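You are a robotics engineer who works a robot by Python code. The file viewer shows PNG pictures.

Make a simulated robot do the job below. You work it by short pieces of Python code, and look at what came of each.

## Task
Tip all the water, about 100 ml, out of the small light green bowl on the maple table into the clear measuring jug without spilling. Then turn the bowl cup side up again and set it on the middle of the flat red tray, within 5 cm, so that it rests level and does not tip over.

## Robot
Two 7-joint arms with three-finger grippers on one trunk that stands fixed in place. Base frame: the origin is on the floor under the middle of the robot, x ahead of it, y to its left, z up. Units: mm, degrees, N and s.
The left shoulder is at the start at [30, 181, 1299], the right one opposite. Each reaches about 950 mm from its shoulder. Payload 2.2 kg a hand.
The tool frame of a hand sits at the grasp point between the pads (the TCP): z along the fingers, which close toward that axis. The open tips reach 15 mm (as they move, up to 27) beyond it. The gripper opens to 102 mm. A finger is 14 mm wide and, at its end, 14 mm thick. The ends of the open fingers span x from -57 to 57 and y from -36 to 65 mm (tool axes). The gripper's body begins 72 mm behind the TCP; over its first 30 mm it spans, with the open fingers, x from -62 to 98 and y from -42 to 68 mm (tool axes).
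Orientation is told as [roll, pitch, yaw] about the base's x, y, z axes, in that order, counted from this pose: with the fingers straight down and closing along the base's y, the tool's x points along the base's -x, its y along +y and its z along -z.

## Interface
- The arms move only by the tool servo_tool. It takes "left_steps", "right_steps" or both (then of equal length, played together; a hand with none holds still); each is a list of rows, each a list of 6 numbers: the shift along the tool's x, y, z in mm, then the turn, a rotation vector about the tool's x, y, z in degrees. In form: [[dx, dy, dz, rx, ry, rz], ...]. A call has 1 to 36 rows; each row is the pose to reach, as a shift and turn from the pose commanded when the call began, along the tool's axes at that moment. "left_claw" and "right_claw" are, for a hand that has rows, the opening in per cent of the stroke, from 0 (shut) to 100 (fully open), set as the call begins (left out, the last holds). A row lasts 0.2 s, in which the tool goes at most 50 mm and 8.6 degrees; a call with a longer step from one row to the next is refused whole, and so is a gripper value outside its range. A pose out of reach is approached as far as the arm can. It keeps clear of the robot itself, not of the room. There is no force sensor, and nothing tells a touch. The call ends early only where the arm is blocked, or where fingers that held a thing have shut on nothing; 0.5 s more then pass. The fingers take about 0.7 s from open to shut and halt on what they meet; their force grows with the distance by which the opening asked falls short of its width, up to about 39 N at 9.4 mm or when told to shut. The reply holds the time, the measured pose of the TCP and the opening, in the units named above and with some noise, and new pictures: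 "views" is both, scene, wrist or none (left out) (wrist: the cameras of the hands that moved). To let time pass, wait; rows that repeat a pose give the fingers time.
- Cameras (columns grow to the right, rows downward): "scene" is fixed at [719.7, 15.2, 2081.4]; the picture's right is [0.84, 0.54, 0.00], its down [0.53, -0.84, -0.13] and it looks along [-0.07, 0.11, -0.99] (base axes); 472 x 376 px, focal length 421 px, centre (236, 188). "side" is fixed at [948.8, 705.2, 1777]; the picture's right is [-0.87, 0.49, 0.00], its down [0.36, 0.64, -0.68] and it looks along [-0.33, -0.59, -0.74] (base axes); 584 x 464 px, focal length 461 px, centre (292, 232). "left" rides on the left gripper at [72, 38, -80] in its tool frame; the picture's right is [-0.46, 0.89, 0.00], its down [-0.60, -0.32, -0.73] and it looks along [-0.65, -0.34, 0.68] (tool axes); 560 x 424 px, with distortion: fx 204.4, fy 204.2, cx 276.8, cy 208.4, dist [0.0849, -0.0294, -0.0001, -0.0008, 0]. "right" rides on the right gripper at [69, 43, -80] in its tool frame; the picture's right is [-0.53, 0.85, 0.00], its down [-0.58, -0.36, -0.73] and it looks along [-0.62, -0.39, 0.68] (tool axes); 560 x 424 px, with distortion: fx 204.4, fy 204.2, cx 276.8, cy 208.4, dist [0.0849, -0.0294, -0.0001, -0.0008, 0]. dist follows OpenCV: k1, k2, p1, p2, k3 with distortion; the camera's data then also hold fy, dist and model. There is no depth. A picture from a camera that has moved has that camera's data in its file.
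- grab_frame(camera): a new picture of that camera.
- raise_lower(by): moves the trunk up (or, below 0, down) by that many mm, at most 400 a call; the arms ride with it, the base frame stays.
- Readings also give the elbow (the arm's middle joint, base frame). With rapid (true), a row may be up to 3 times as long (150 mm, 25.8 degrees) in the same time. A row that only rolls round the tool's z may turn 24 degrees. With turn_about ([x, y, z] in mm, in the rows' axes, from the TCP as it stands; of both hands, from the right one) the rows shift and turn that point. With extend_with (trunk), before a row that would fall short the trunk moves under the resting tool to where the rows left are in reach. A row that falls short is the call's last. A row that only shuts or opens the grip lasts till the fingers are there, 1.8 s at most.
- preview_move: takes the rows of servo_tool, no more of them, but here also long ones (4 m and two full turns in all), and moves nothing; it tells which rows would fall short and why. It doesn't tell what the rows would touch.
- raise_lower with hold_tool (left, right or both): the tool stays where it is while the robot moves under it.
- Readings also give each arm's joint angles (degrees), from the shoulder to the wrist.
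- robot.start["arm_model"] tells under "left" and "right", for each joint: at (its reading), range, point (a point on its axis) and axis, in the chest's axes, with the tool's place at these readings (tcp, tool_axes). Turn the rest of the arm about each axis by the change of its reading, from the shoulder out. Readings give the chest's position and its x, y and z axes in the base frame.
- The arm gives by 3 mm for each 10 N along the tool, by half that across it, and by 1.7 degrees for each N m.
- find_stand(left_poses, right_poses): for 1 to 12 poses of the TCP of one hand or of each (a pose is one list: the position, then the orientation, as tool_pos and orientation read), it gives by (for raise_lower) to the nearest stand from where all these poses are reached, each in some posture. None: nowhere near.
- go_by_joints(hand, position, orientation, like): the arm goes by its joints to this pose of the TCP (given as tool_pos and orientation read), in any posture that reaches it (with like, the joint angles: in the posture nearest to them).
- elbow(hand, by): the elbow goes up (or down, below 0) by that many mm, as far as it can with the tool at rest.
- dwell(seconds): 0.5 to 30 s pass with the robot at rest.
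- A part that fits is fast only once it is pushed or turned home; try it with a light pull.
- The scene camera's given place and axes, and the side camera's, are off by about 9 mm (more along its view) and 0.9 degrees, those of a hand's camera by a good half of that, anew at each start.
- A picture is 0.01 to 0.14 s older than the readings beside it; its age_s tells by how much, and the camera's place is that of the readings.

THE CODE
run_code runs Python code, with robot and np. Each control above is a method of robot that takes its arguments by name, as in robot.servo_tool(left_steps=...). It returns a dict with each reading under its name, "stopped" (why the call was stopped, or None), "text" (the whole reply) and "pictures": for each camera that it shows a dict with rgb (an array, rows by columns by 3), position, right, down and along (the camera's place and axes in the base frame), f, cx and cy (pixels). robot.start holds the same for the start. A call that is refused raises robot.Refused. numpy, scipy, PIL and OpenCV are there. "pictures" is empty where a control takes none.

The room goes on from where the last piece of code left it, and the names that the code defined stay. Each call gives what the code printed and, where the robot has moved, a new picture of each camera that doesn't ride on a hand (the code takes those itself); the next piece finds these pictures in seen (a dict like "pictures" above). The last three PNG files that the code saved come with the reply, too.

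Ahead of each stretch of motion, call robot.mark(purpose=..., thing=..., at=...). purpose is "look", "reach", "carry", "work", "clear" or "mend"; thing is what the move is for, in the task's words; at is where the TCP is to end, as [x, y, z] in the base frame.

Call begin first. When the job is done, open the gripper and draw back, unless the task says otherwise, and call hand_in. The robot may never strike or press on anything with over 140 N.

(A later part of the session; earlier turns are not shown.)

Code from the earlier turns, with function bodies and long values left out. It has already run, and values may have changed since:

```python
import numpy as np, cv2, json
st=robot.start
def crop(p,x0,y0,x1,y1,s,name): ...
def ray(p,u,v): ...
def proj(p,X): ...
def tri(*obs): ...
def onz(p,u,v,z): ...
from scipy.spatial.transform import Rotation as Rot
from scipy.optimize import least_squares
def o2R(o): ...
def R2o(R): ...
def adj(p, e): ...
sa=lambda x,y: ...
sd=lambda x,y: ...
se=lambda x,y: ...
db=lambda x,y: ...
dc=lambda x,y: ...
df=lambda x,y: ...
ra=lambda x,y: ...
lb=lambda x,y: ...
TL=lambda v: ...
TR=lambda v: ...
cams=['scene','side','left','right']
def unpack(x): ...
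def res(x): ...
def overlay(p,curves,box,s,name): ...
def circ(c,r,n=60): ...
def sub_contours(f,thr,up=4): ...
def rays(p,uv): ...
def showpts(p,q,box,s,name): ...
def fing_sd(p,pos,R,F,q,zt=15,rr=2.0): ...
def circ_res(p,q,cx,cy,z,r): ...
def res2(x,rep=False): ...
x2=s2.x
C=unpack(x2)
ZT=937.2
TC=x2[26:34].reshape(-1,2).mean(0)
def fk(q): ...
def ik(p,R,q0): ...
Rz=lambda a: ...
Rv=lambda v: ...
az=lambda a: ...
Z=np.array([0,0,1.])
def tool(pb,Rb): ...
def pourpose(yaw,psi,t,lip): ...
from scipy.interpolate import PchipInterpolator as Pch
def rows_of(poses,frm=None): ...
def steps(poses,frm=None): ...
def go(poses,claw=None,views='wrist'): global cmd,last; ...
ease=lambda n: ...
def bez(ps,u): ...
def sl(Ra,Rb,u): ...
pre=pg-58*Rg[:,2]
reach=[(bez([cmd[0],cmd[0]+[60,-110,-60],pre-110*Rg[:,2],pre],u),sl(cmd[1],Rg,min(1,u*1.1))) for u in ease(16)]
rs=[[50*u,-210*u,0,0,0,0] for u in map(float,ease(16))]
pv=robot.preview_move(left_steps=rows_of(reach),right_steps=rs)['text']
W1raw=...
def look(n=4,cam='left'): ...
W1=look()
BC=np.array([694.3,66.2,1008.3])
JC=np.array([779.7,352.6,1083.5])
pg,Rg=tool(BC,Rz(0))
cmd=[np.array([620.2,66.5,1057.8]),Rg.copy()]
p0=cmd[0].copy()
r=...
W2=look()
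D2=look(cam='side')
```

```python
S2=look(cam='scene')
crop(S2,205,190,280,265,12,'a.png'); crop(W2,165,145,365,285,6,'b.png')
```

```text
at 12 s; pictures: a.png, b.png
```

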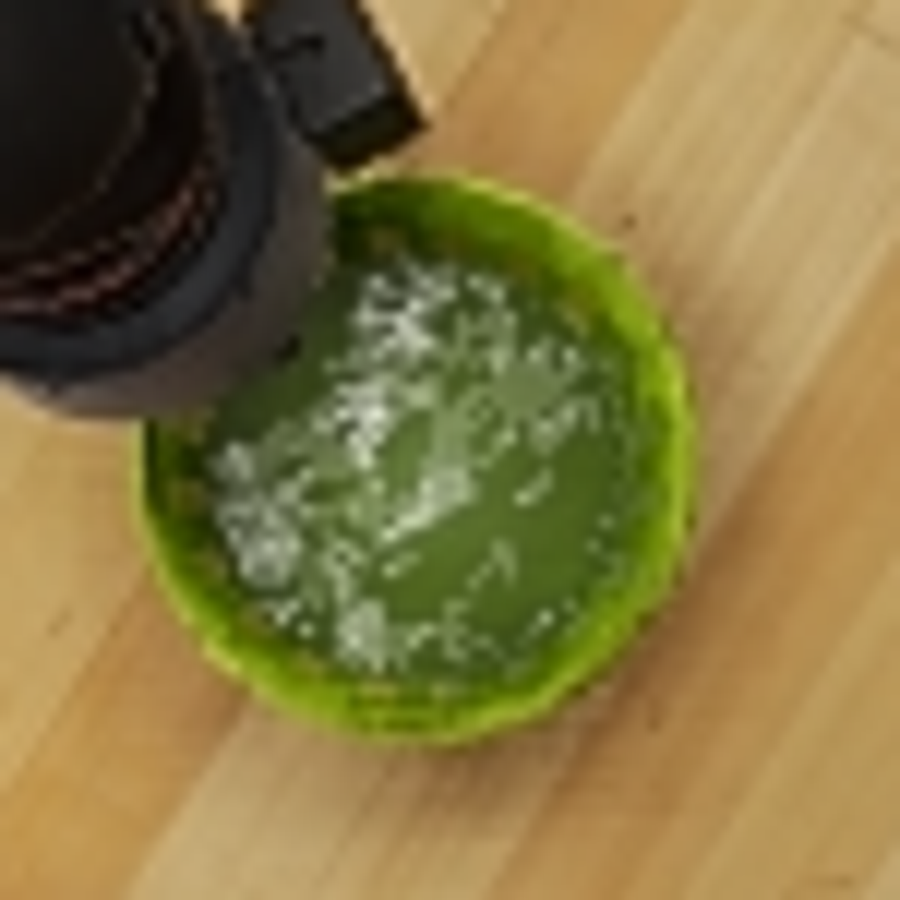

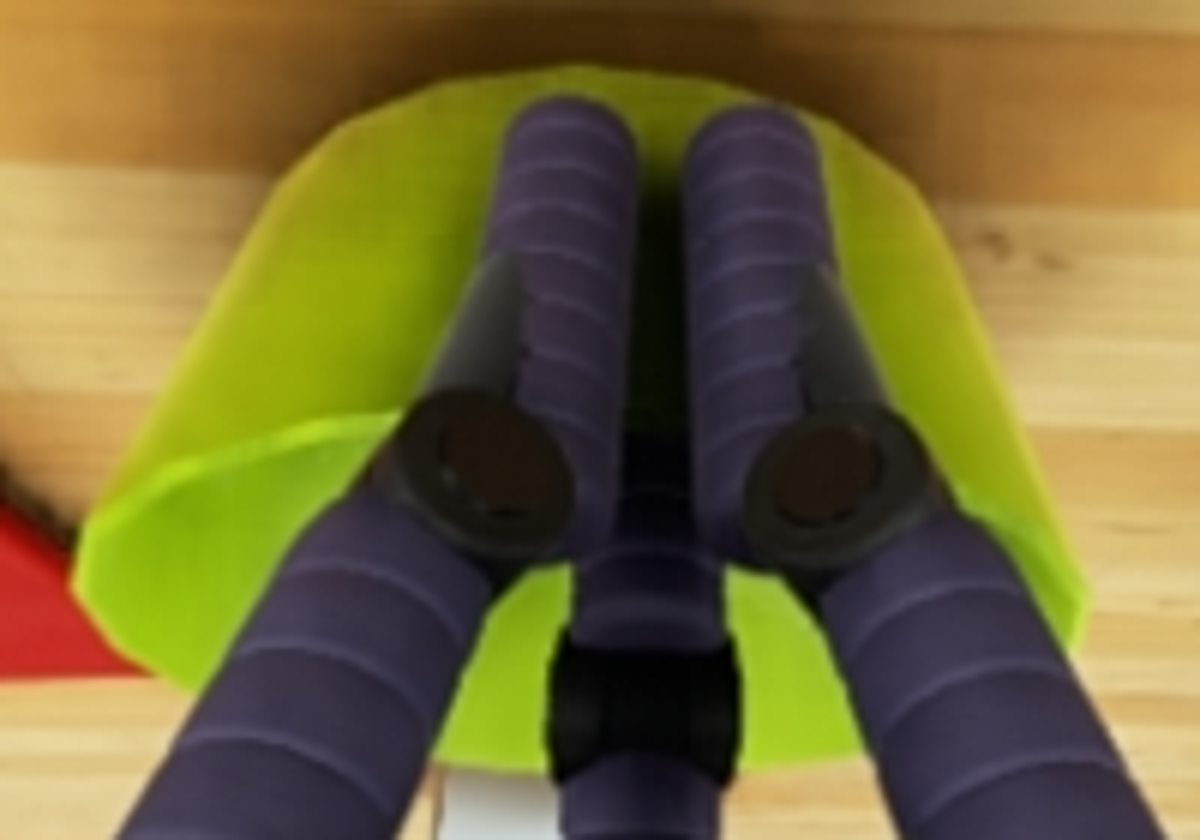

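```python
# camera pose in the tool frame (from the start)
Ra=o2R(st['left_orientation']); CLt=Ra.T@(C['left']['position']-np.array(st['left_tool_pos'])); CLR=Ra.T@np.stack([C['left'][k] for k in ('right','down','along')],1)
def tool_from_cam(W):
    R=Rot.from_matrix(np.stack([W[k] for k in ('right','down','along')],1)@CLR.T).as_matrix(); return W['position']-R@CLt,R
def rim3(c,Rb,r=59.7,n=240,dz=0): return c+circ([0,0,dz],r,n)@Rb.T
def fitrim(obs,c0,Rb0):
    def f(v):
        Rb=Rb0@Rv([v[3],v[4],0]); out=[]
        for p,q,sg in obs:
            uv=proj(p,rim3(v[:3],Rb)).astype(float)
            for w in q:
                d=np.linalg.norm(uv-w,axis=1);i=d.argmin();t=uv[(i+1)%len(uv)]-uv[i-1];t/=np.linalg.norm(t)
                e=np.array(w)-uv[i]; out.append((t[0]*e[1]-t[1]*e[0])/sg)
        return np.array(out)
    s=least_squares(f,np.r_[c0,0,0]);print(s.x,s.fun);return s.x[:3],Rb0@Rv([s.x[3],s.x[4],0])
cr=lambda x0,y0,s,L:[(x0+a/s,y0+b/s) for a,b in L]
wq=cr(165,145,6,[(72,580),(90,520),(170,464),(310,420),(385,412),(110,648),(185,692),(450,762),(530,769),(780,769),(850,758),(1076,645),(1089,605),(1040,535),(975,490)])
cb,Rb=fitrim([(W2,wq,1.0),(S2,cr(205,190,12,[(420,170),(600,233),(695,450),(625,640),(420,745),(215,665),(135,480)]),.4),
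 (D2,cr(205,180,9,[(172,520),(240,400),(410,340),(520,358),(645,560),(565,660),(400,695),(240,645)]),.4)],BC,np.eye(3))
tp,tR=tool_from_cam(W2); print(tp,R2o(tR))
pbt=Rb.T@(tp-cb); Rbt=Rb.T@tR; print(pbt,Rbt)
```

```text
[ 689.85   59.38 1008.78    0.23   -1.22] [-0.09  0.32  0.22  0.33 -0.3   0.37 -0.15 -0.21 -0.34  0.6   0.59  0.48  0.94 -0.58 -0.3   0.27  0.75 -1.26 -1.25  1.21  1.73  0.2   1.02  0.51  0.39 -0.66
 -0.32  2.3   0.61  0.7 ]
[ 633.09   65.78 1003.  ] [ -5.62 -10.05  30.52]
[-56.87   6.38  -4.6 ] [[-0.85 -0.49  0.18]
 [-0.5   0.87 -0.  ]
 [-0.15 -0.09 -0.98]]
at 12 s; pictures: none, as the robot has not moved
```

```python
from scipy.spatial import cKDTree
print('spout',tri((C['scene'],*sa(760,473)),(C['side'],*db(258,558))),'handle',tri((C['scene'],*sa(878,130)),(C['side'],*db(560,910))))
def jugpts():
    L=[circ(np.r_[JC[:2],z],np.interp(z,[938,JC[2]],[48,60]),90) for z in np.linspace(938,JC[2],25)]
    L+=[np.array([JC+az(a)*np.interp(a,[-105,-75,-45],[60,70,60]) for a in range(-105,-44,3)])]
    L+=[np.array([JC+az(104)*r+az(14)*w-Z*h for r in range(60,101,5) for w in (-10,0,10) for h in range(5,110,8)])]
    return cKDTree(np.concatenate(L))
JT=jugpts()
bowlpts=np.concatenate([circ([0,0,z],np.interp(z,[-70,-62,-50,0],[30,42,50,60]),72) for z in range(-70,1,5)])
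a120=az(120)
grippts=np.concatenate([circ([0,0,z],r,36) for z,r in [(27,18),(0,20),(-20,30),(-45,32)]+[(z,45) for z in range(-72,-280,-12)]]+[np.array([a120*63+az(30)*w+Z*z for w in (-17,0,17) for z in range(-72,-125,-10)]),circ([80,43,-85],22,16),circ([80,43,-105],22,16)])
def clear(p,R):
    Rb=R@Rbt.T; pb=p-Rb@pbt; B=pb+bowlpts@Rb.T; G=p+grippts@R.T
    return JT.query(B)[0].min(),JT.query(G)[0].min(),B[:,2].min()-938
YP,PSI=44,120
ft=[0,25,40,55,75,95,110]; fd=Pch(ft,[-110,-42,-16,-14,-12,-9,-7]); fh=Pch(ft,[75,57,45,33,24,22,24])
def pp(t): return pourpose(YP,PSI,t,JC+az(PSI)*float(fd(t))+Z*float(fh(t)))
for t in range(25,111,5): print(t,np.round(clear(*tool(*pp(t))),1),tool(*pp(t))[0])
T1=30
Rb0=cmd[1]@Rbt.T; pb0=cmd[0]-Rb0@pbt; pb1,Rb1=pp(T1)
ss=lambda u,a,b:(lambda v:v*v*(3-2*v))(np.clip((u-a)/(b-a),0,1))
carry=[]
n=18
for i,u in enumerate(ease(n)):
    w=(i+1)/n
    pb=bez([pb0,pb0+[0,0,110],pb1+[-35,-100,5],pb1],u)
    Rbb=Rv(np.cross(Z,az(PSI))*T1*ss(w,.45,1))@Rz(YP*ss(w,.15,.95))@sl(Rb0,np.eye(3),ss(w,.1,.5))
    carry.append(tool(pb,Rbb))
print(steps(carry).T); print(np.array([clear(*c) for c in carry]).T)
print(robot.preview_move(left_steps=rows_of(carry+[tool(*pp(t)) for t in range(40,111,10)]))['text'])
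```

```text
spout (array([ 793.1,  285.2, 1087.1]), [np.float64(0.1), np.float64(0.1)]) handle (array([ 762.3,  440.8, 1068.8]), [np.float64(0.4), np.float64(0.4)])
25 [ 17.2  66.2 151.7] [ 783.17  233.15 1164.89]
30 [ 12.9  62.  153. ] [ 776.44  244.8  1166.39]
35 [ 10.1  59.  154.2] [ 770.06  255.85 1167.53]
40 [  9.9  58.3 155.2] [ 765.93  263.   1168.41]
45 [ 10.8  58.4 155.6] [ 763.62  267.   1168.78]
50 [ 11.4  58.4 156.2] [ 761.3   271.02 1168.82]
55 [ 12.5  59.  157.7] [ 758.84  275.29 1169.21]
60 [ 13.9  60.  159.3] [ 756.2   279.86 1169.82]
65 [ 15.6  61.  160.9] [ 753.44  284.63 1170.24]
70 [ 17.8  59.7 163.1] [ 750.56  289.62 1170.74]
75 [ 20.9  54.3 166.2] [ 747.54  294.85 1171.58]
80 [ 24.5  49.5 168.7] [ 744.37  300.35 1172.47]
85 [ 27.9  45.2 168.1] [ 741.09  306.03 1173.  ]
90 [ 31.6  41.2 167.7] [ 737.75  311.81 1173.23]
95 [ 35.5  37.9 167.5] [ 734.42  317.58 1173.21]
100 [ 39.5  35.1 167.8] [ 731.13  323.28 1173.1 ]
105 [ 41.9  33.  168.5] [ 727.87  328.92 1172.92]
110 [ 42.6  31.4 169.5] [ 724.68  334.45 1172.57]
[[ 2.5   7.31 11.74 15.46 18.49 21.08 23.44 25.53 26.96 27.55 27.23 25.73 23.13 19.67 15.65 11.34  6.96  2.42]
 [ 0.    0.    0.11  0.98  2.02  2.88  3.57  4.08  4.46  5.06  5.63  5.97  5.99  5.65  4.95  3.86  2.43  0.86]]
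[[191.49 190.52 188.09 182.99 172.97 160.   144.54 126.95 106.52  84.38  62.8   43.85  29.58  20.98  16.38  14.25  13.23  12.87]
 [205.6  205.15 204.04 202.94 201.5  198.99 195.02 189.55 169.22 147.83 127.03 108.15  92.33  80.16  71.66  66.25  63.09  61.97]
 [  1.46   8.76  20.36  35.4   52.78  71.3   89.74 107.01 121.85 133.36 141.64 147.09 150.3  151.95 152.64 152.88 152.94 152.97]]
every row is in reach
at 12 s; pictures: scene, side
```

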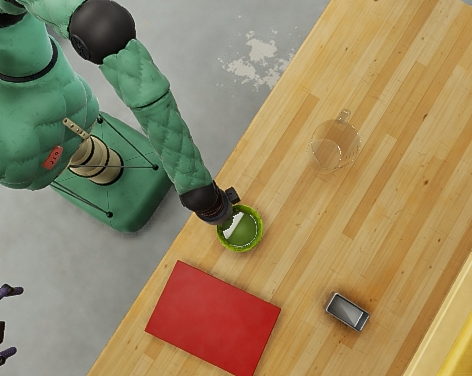

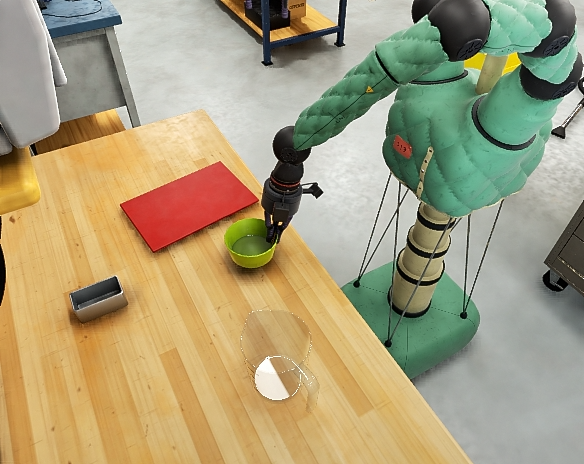

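```python
ft=[0,25,40,55,75,95,110]; fd=Pch(ft,[-110,-44,-18,-15,-12,-9,-7]); fh=Pch(ft,[90,72,52,39,26,21,23])
T1=25; pb1,Rb1=pp(T1); carry=[]
for i,u in enumerate(ease(n)):
    w=(i+1)/n
    pb=bez([pb0,pb0+[0,0,110],pb1+[-35,-100,0],pb1],u)
    Rbb=Rv(np.cross(Z,az(PSI))*T1*ss(w,.45,1))@Rz(YP*ss(w,.15,.95))@sl(Rb0,np.eye(3),ss(w,.1,.5))
    carry.append(tool(pb,Rbb))
print(np.array([clear(*c) for c in carry]).T[0])
pv=robot.preview_move(left_steps=rows_of(carry+[tool(*pp(t)) for t in range(30,111,10)]))['text']; print(pv)
assert 'every row' in pv
robot.mark(purpose='carry',thing='small light green bowl',at=[float(v) for v in carry[-1][0]])
r=go(carry,views=None)
def check():
    global W,Dd,Sc
    W=look(3);Dd=look(2,'side');Sc=look(2,'scene')
    tp,tR=tool_from_cam(W);Rb=tR@Rbt.T;pb=tp-Rb@pbt
    cur=[rim3(pb,Rb,n=70),circ(JC,59.5)]
    overlay(W,cur,(0,0,560,424),2,'a.png');overlay(Dd,cur,(180,200,400,420),5,'b.png');overlay(Sc,cur,(240,70,400,230),6,'c.png')
check()
```

```text
[191.49 190.54 188.21 183.28 173.71 161.59 147.43 131.66 113.01  92.96  73.56  57.48  45.92  38.69  34.56  32.33  31.13  30.79]
every row is in reach
t: 16.3
left_tool_pos: [783.8, 232.1, 1182.2]
left_orientation: [-22.9, 8.8, 74.4]
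left_opening: 4.6
left_joint angles: [5.7, 53.0, 7.3, 43.8, -3.6, 55.5, 68.5]
left_elbow: [358.3, 273.7, 1447.3]
right_tool_pos: [433.1, -308.3, 1343.7]
right_orientation: [0.0, 0.1, 0.1]
right_opening: 99.5
right_joint angles: [3.5, -3.3, 12.6, 97.3, -21.0, 73.1, 2.7]
right_elbow: [86.1, -309.4, 1638.7]
left joints allow a turn about the tool's z of: [240.0, -100.0]
trunk travel left (down, up): [-383.0, 157.0]
chest position: [4.6, -1.1, 1297.5]
chest axes: [[1.0, 0.0, -0.0035], [0.0, 1.0, 0.0001], [0.0035, -0.0001, 1.0]]
stopped None err [-0.37  0.68  2.31] [-0.02  0.08 -0.08]
at 16 s; pictures: scene, side, a.png, b.png, c.png
```

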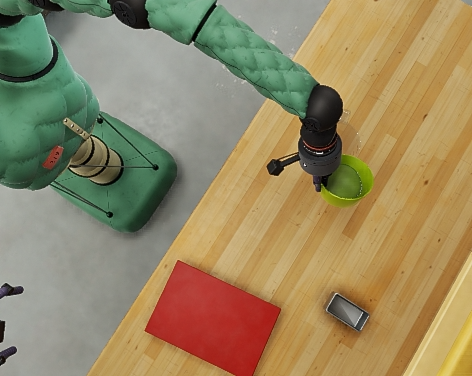

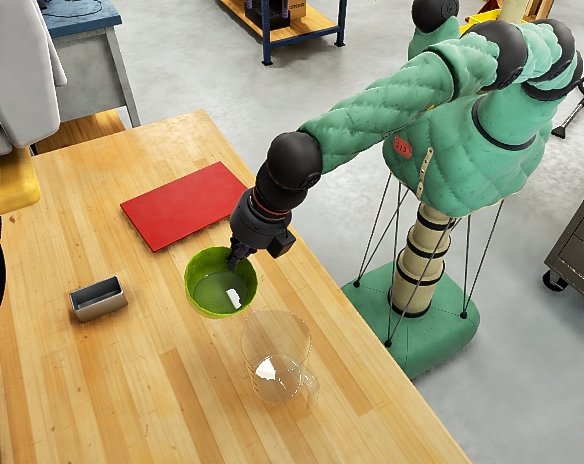

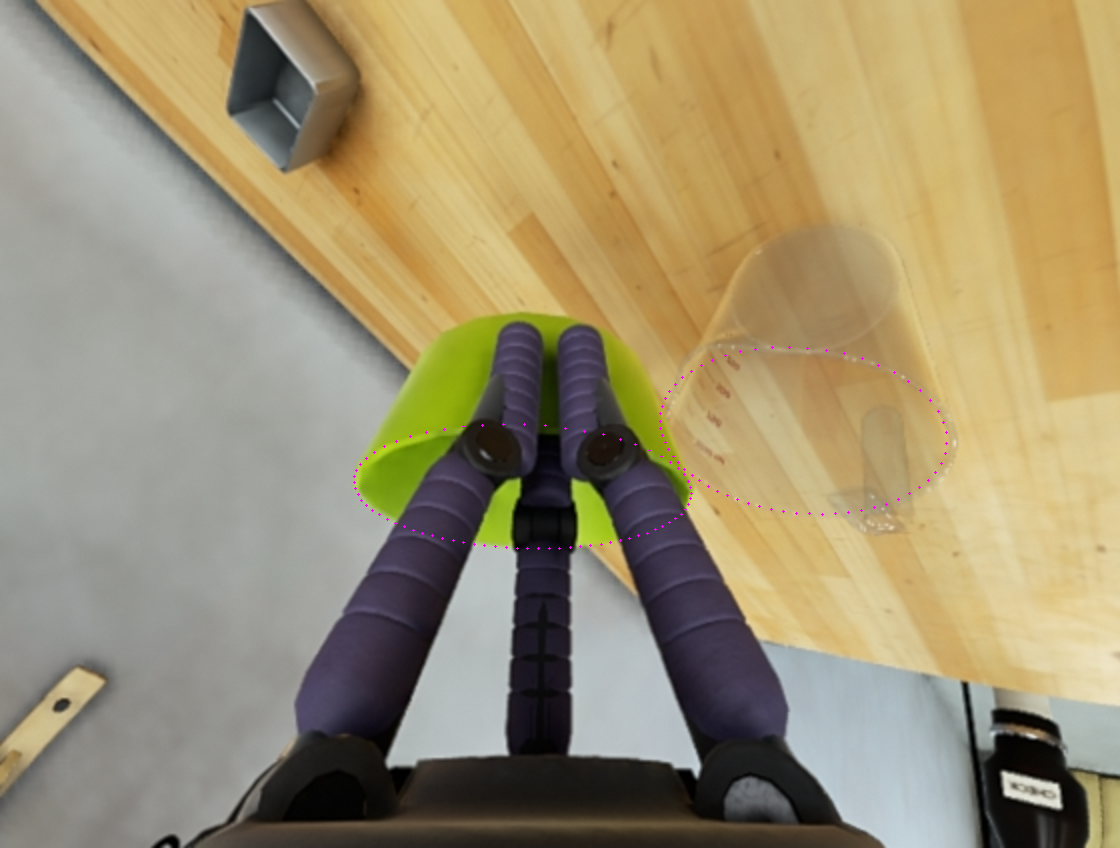

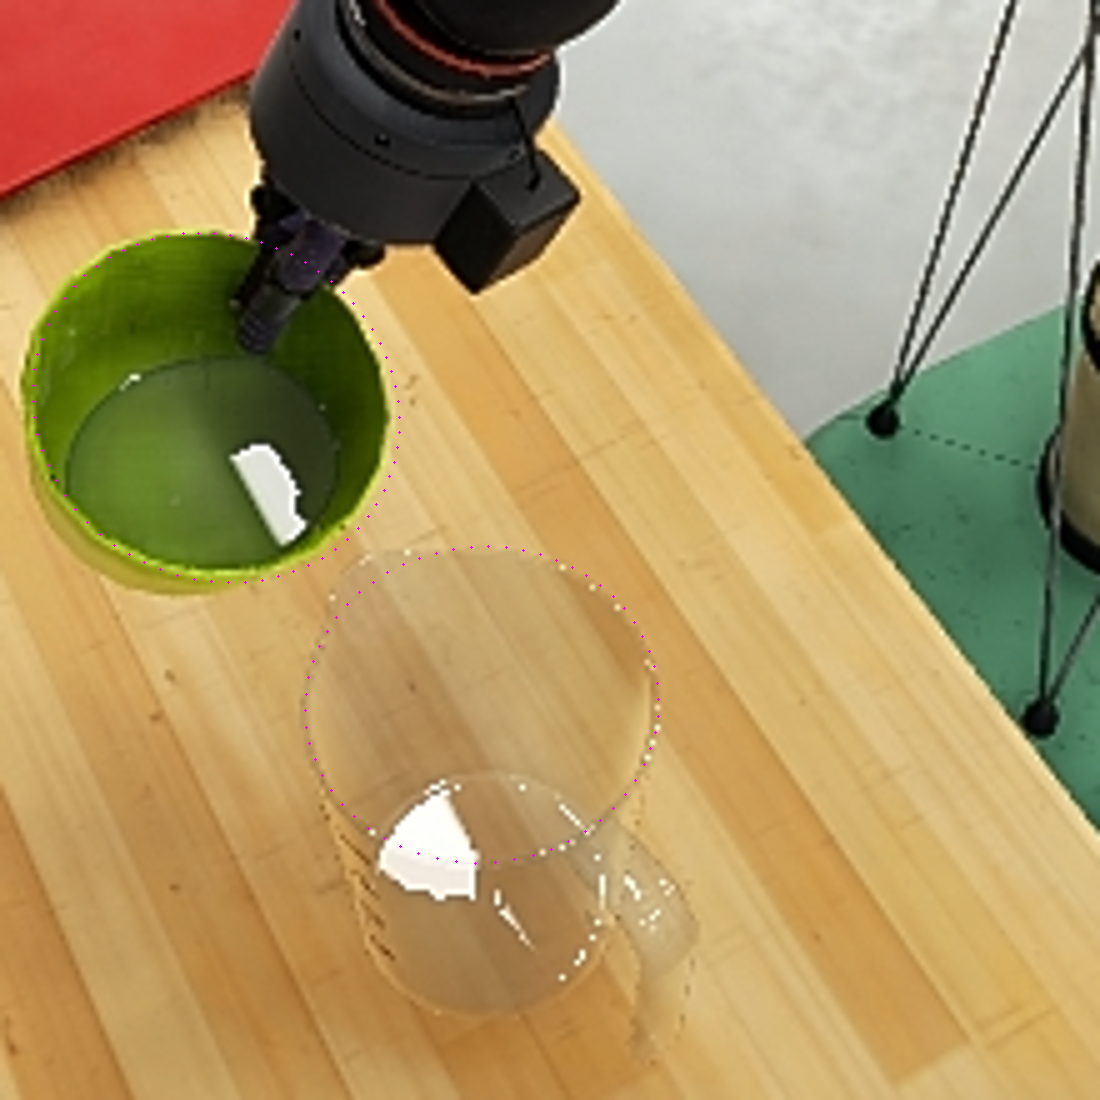

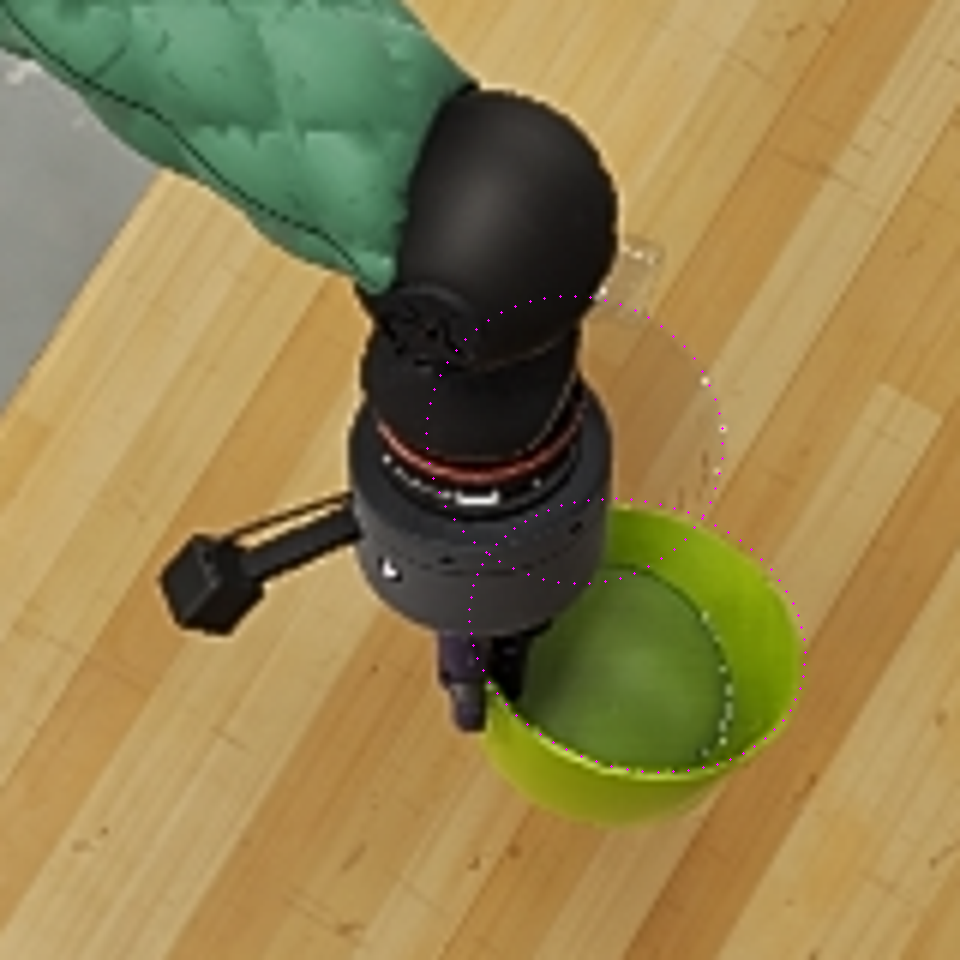

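```python
tt=Pch([-1,0,1,4,8,25,31,33,34],[25,25,26,34,43,80,106,110,110])(np.arange(1,34)); print(tt)
pour=[]
for t in tt:
    p,R=tool(*pp(t)); pour.append((p+np.array([-1,3,0])*ss(t,25,42),R))
print(steps(pour).T); print(np.array([clear(*c) for c in pour]).T[:2])
pv=robot.preview_move(left_steps=rows_of(pour))['text']; print(pv); assert 'every row' in pv
robot.mark(purpose='work',thing='tip the water from the bowl into the clear measuring jug',at=[float(v) for v in pour[-1][0]])
r=go(pour,views=None)
check()
```

```text
[ 26.    28.13  31.14  34.    36.37  38.62  40.8   43.    45.17  47.24  49.23  51.17  53.08  54.96  56.84  58.75  60.7   62.7   64.78  66.96  69.26  71.69
  74.28  77.04  80.    83.69  88.31  93.36  98.33 102.71 106.   108.64 110.  ]
[[2.57 5.91 8.85 8.16 5.92 4.42 2.88 2.29 2.15 2.04 1.97 1.94 1.96 2.01 2.07 2.13 2.21 2.32 2.45 2.6  2.78 2.99 3.24 3.52 3.82 4.84 6.13 6.71 6.56 5.74 4.26
  3.38 1.72]
 [1.   2.13 3.01 2.86 2.37 2.25 2.19 2.2  2.17 2.07 2.   1.94 1.9  1.88 1.89 1.91 1.95 2.   2.08 2.18 2.3  2.43 2.59 2.76 2.96 3.69 4.62 5.05 4.97 4.38 3.29
  2.64 1.36]]
[[29.79 27.27 23.4  20.17 18.28 17.19 16.76 16.63 16.72 16.97 17.35 17.83 18.15 18.44 18.73 18.85 19.   19.21 19.5  19.9  20.48 21.29 22.41 23.85 25.44 27.53
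  30.47 34.06 38.26 40.56 40.87 41.26 41.52]
 [78.3  75.87 72.07 68.66 66.34 64.87 64.23 63.97 63.85 63.81 63.84 63.92 64.03 64.15 64.26 64.29 64.32 64.36 64.44 64.55 63.95 60.73 57.59 54.47 51.23 47.45
  43.3  39.67 36.96 35.08 33.94 33.16 32.8 ]]
every row is in reach
t: 23.4
left_tool_pos: [724.8, 336.3, 1172.4]
left_orientation: [-114.6, 44.5, 22.5]
left_opening: 4.3
left_joint angles: [33.7, 59.0, 21.7, 42.7, 93.9, 87.3, 0.8]
left_elbow: [323.2, 397.3, 1315.8]
right_tool_pos: [433.1, -307.0, 1344.6]
right_orientation: [-0.1, 0.1, 0.1]
right_opening: 99.5
right_joint angles: [3.5, -3.2, 12.6, 97.3, -21.0, 73.1, 2.7]
right_elbow: [86.1, -309.4, 1638.7]
left joints allow a turn about the tool's z of: [180.0, -170.0]
trunk travel left (down, up): [-383.0, 157.0]
chest position: [3.3, 0.4, 1297.4]
chest axes: [[1.0, 0.0, -0.0033], [0.0, 1.0, -0.0006], [0.0033, 0.0006, 1.0]]
stopped None err [ 1.12 -1.15  0.83] [ 0.06 -0.15 -0.11]
at 24 s; pictures: scene, side, a.png, b.png, c.png
```

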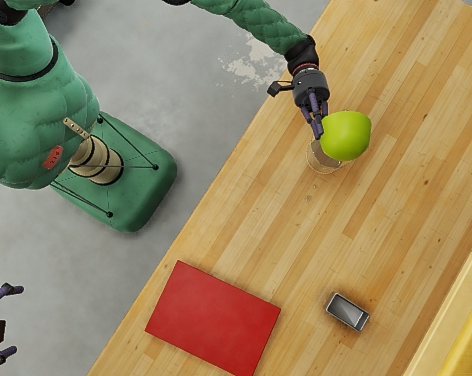

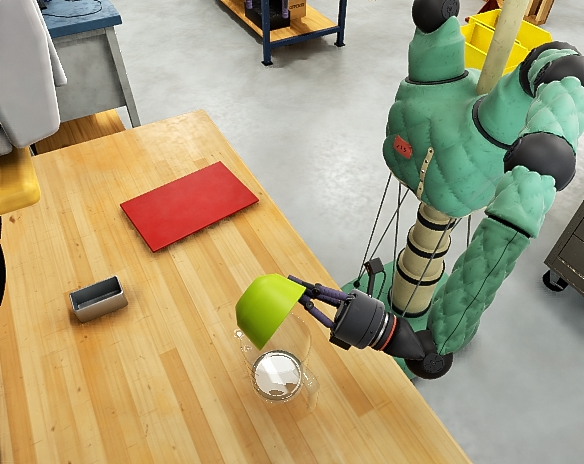

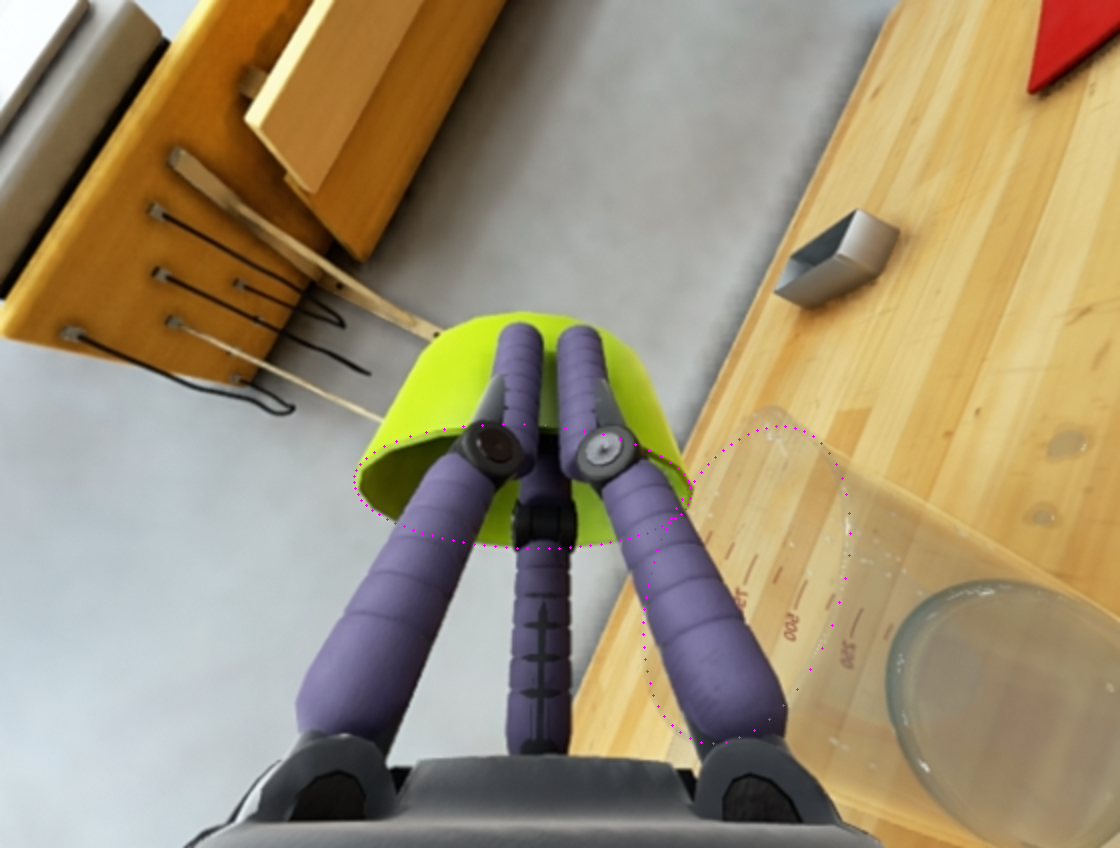

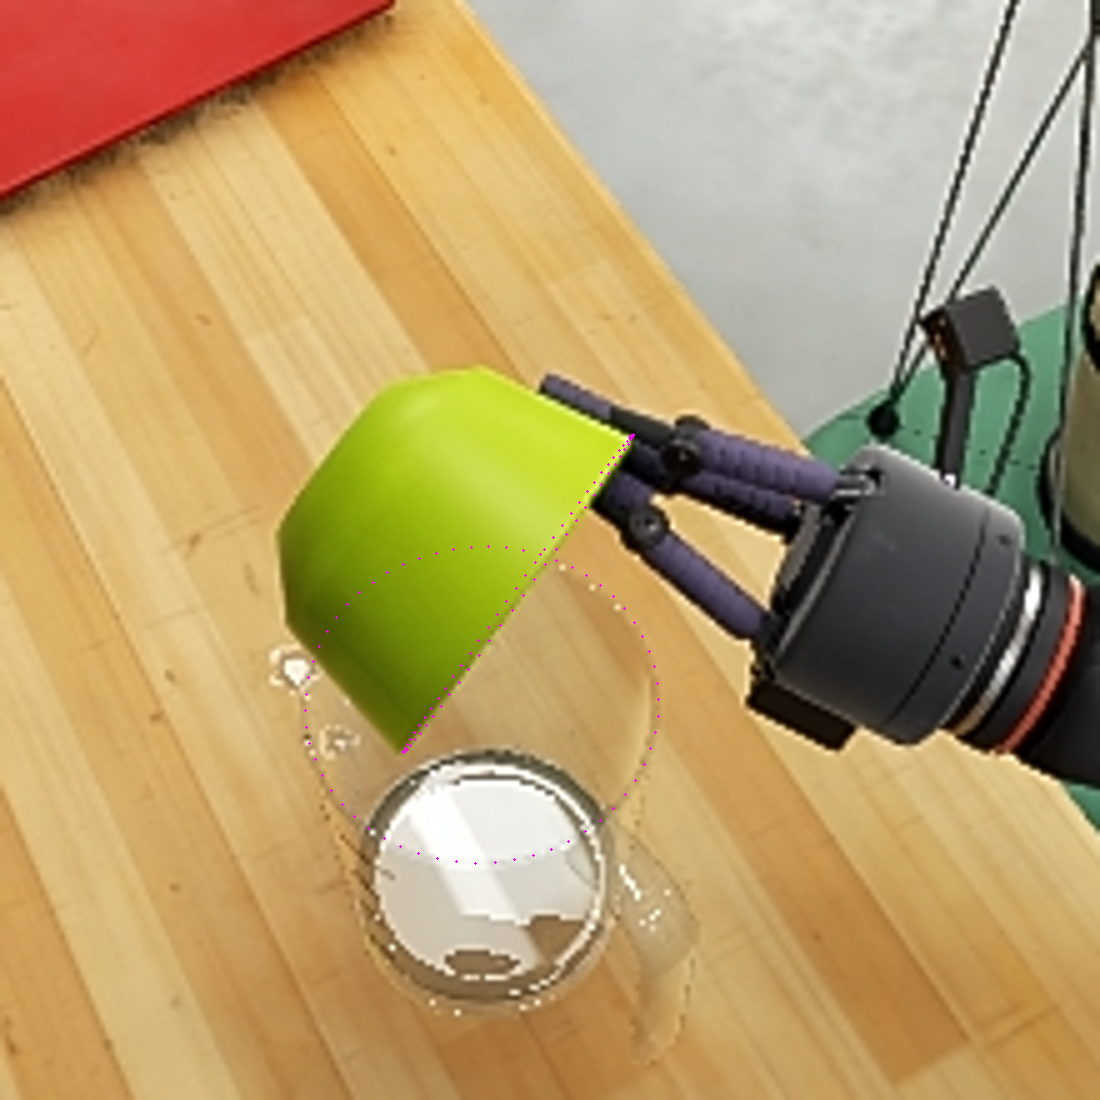

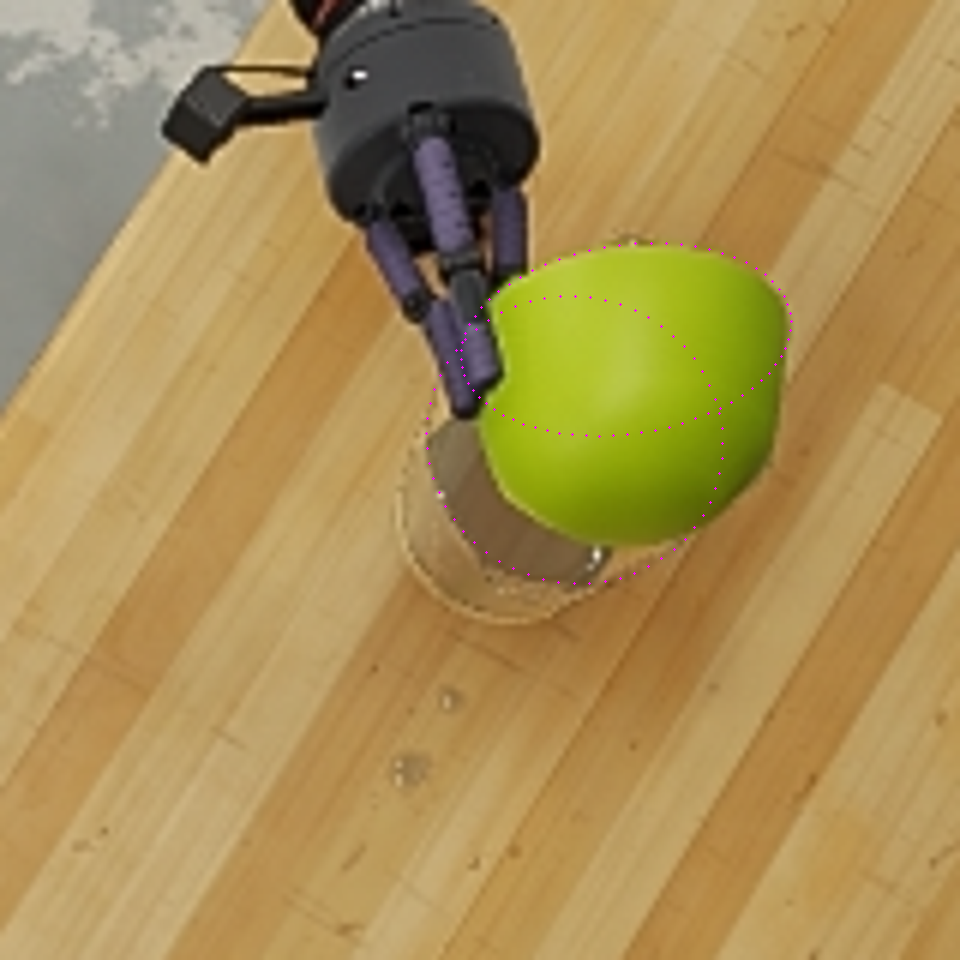

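```python
W=look(3); crop(W,300,180,560,424,4,'a.png')
for a,b in [((1046,445),(1090,440)),((1027,515),(1060,515))]:
    A=onz(W,a[0]/2,a[1]/2,938);B=onz(W,b[0]/2,b[1]/2,938);print('drop',(A+B)/2,np.linalg.norm(A-B))
YT=-22
pbT=np.r_[TC,1008.3+12.2]
back=[]; n=34
tq=Pch([-1,0,1,3,8,14,18,21,40],[110,110,107.5,95.5,57,14,2,0,0])
pb45=pp(45)[0]
for i in range(1,n+1):
    t=float(tq(i))
    lip=JC+az(PSI)*(-7-10*ss(i,0,9))+Z*(23+45*ss(i,0,11)+35*ss(i,6,16))+np.array([-1,3,0])
    pb,Rb=pourpose(YP,PSI,t,lip)
    u=ss(i,7,n); 
    pend=pbT+[0,0,22]
    pbx=pb+(pend-pb)*np.array([ss(i,7,n-1),ss(i,7,n-1),ss(i,17,n)])
    pbx[0]-=30*np.sin(np.pi*u)
    Rbb=Rv(np.cross(Z,az(PSI))*t)@Rz(YP+(YT-YP)*ss(i,11,31))
    back.append(tool(pbx,Rbb))
print(steps(back).T); print(np.array([clear(*c) for c in back]).T); print(np.array([b[0] for b in back]).T)
print(robot.preview_move(left_steps=rows_of(back+[tool(pbT,Rz(YT))]))['text'])
```

```text
drop [804.45 228.63 938.  ] 16.454250626700947
drop [803.75 266.8  938.  ] 12.44285890641198
[[ 3.67  8.03 10.6  11.11 11.53 11.14 10.31 10.64 12.68 14.99 17.2  18.78 19.74 20.61 21.58 22.46 22.92 23.18 23.47 23.71 23.81 23.85 23.8  23.56 23.07 22.26
  21.1  19.53 17.53 15.1  12.23  8.68  4.62  1.49]
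 [ 2.5   5.19  6.81  7.06  7.7   8.02  8.02  7.7   7.77  8.15  8.06  7.52  6.64  5.46  4.91  4.94  4.82  4.66  4.74  4.89  4.94  4.93  4.83  4.64  4.34  3.94
   3.45  2.85  2.16  1.37  0.48  0.    0.    0.  ]]
[[ 42.47  45.06  45.41  44.84  44.31  43.34  43.21  44.65  46.02  46.4   46.72  49.11  55.66  66.8   81.08  97.55 117.05 139.08 162.27 186.3  210.9  235.01
  258.13 280.12 301.4  321.84 341.02 358.55 373.82 386.57 396.28 402.5  404.81 404.92]
 [ 33.85  37.3   44.21  53.79  65.74  78.81  87.92  90.2   93.46  97.13 101.78 108.42 118.15 131.12 146.41 163.23 181.68 201.33 221.26 241.01 260.84 277.36
  288.1  299.45 311.39 323.68 334.31 344.17 353.62 362.18 369.44 374.34 375.84 375.67]
 [169.56 172.43 176.72 182.03 187.95 188.77 188.64 190.09 190.58 190.5  188.65 185.92 184.54 184.2  183.8  182.33 180.58 178.13 173.49 166.75 158.33 148.46
  137.35 125.36 112.85 100.15  87.64  75.65  64.54  54.67  46.37  40.01  35.94  34.5 ]]
[[ 725.28  728.75  733.42  738.38  743.69  749.01  753.96  757.65  759.55  759.84  758.51  755.27  750.07  743.37  735.74  727.72  719.76  712.31  705.73
   700.28  696.13  693.37  691.93  691.71  692.49  694.01  696.01  698.19  700.3   702.11  703.44  704.43  705.26  705.64]
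 [ 334.68  328.67  320.57  311.99  302.78  293.58  285.    275.49  263.15  248.17  231.11  212.86  194.04  174.68  154.61  133.87  112.59   90.88   68.91
    46.91   25.04    3.5   -17.5   -37.78  -57.14  -75.37  -92.24 -107.5  -120.89 -132.17 -141.06 -146.88 -148.89 -148.89]
 [1173.37 1177.42 1182.41 1187.44 1191.89 1195.21 1198.08 1201.09 1203.3  1203.7  1201.96 1198.92 1196.01 1193.78 1191.54 1188.39 1185.35 1182.16 1177.14
  1170.2  1161.73 1151.86 1140.75 1128.76 1116.25 1103.55 1091.04 1079.05 1067.94 1058.07 1049.77 1043.41 1039.34 1037.9 ]]
every row is in reach
at 24 s; pictures: scene, side, a.png
```

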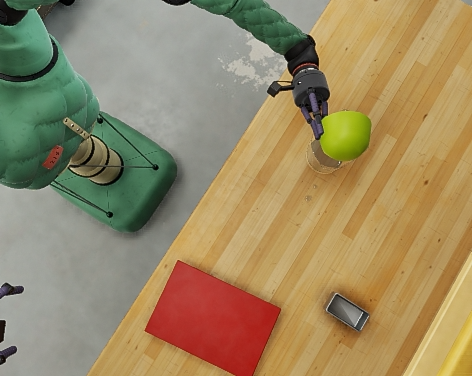

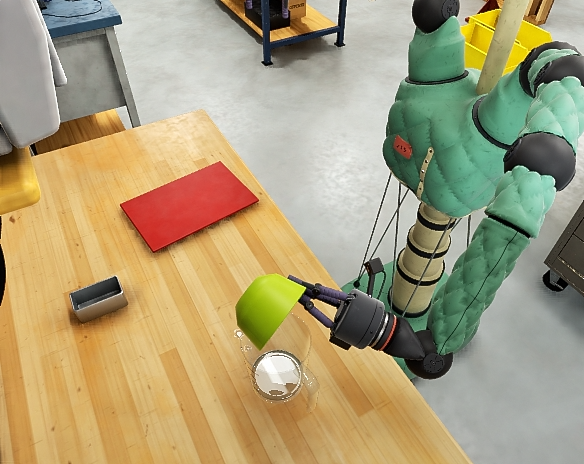

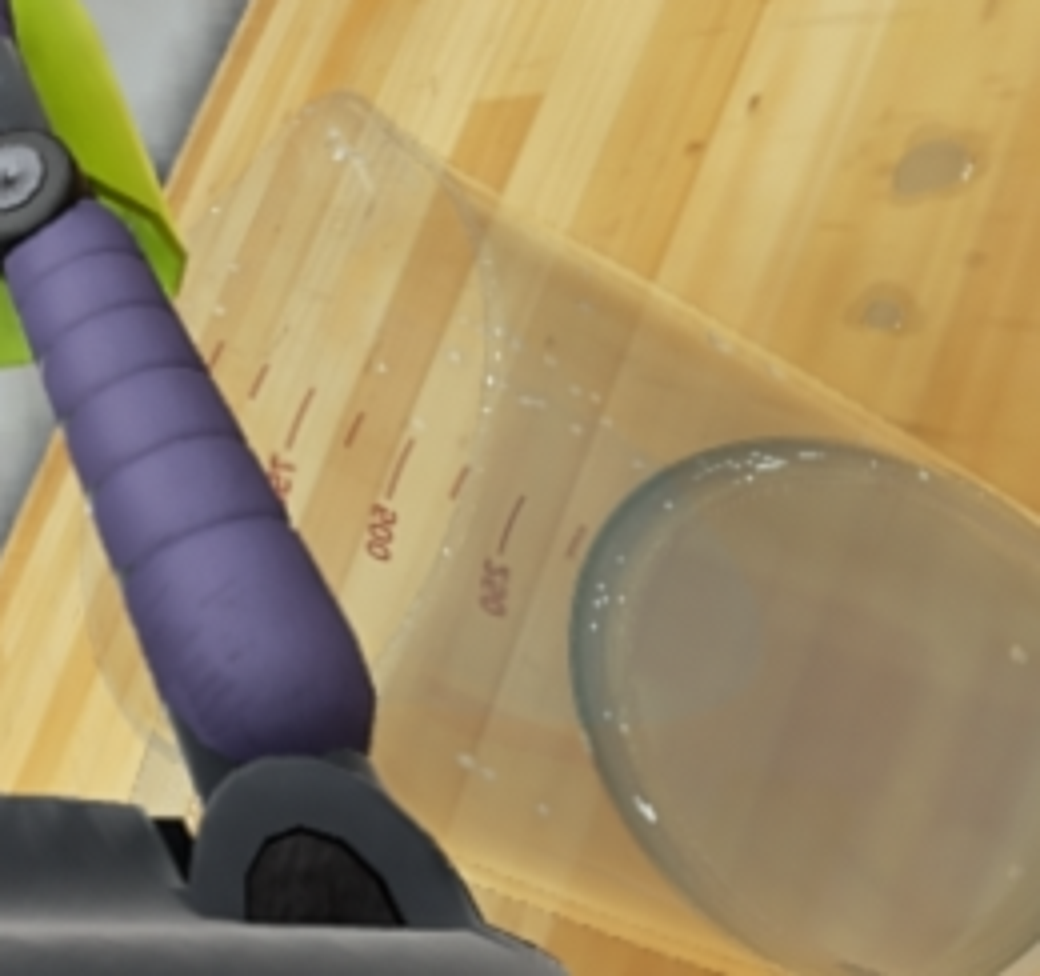

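```python
robot.dwell(seconds=1.0)
pT,RT=tool(pbT,Rz(YT))
robot.mark(purpose='carry',thing='small light green bowl, to the middle of the flat red tray',at=[float(v) for v in pT])
r=go(back,views=None)
W=look(4);Dd=look(2,'side');Sc=look(2,'scene');Rr=look(2,'right')
tp,tR=tool_from_cam(W);Rb=tR@Rbt.T;pb=tp-Rb@pbt; print(tp,pb,Rb[:,2])
tc=x2[26:34].reshape(-1,2)[[0,1,3,2,0]]
edge=np.concatenate([np.linspace(np.r_[a,950.4],np.r_[b,950.4],40) for a,b in zip(tc,tc[1:])])
cur=[rim3(pb,Rb,n=70),edge]
overlay(W,cur,(0,0,560,424),2,'a.png');overlay(Dd,cur,(110,110,280,260),6,'b.png');overlay(Sc,cur,(135,246,295,376),6,'c.png');
```

```text
t: 33.0
left_tool_pos: [704.9, -149.9, 1039.6]
left_orientation: [-5.2, -9.1, 8.6]
left_opening: 4.0
left_joint angles: [-24.2, 81.4, 5.7, 32.5, -21.9, 59.6, 41.6]
left_elbow: [372.0, 37.2, 1351.7]
right_tool_pos: [434.3, -308.9, 1343.4]
right_orientation: [0.0, 0.1, 0.1]
right_opening: 99.5
right_joint angles: [3.3, -3.3, 12.7, 97.3, -21.0, 73.1, 2.8]
right_elbow: [86.1, -309.4, 1638.7]
left joints allow a turn about the tool's z of: [210.0, -130.0]
trunk travel left (down, up): [-383.0, 157.0]
chest position: [4.1, -2.9, 1297.7]
chest axes: [[1.0, 0.0, -0.0034], [0.0, 1.0, 0.0016], [0.0034, -0.0016, 1.0]]
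stopped None err [-0.74 -1.01  1.7 ] [ 0.03 -0.21  0.15]
[ 706.48 -148.8  1038.55] [ 756.91 -175.81 1043.42] [-0.01 -0.    1.  ]
at 33 s; pictures: scene, side, a.png, b.png, c.png
```

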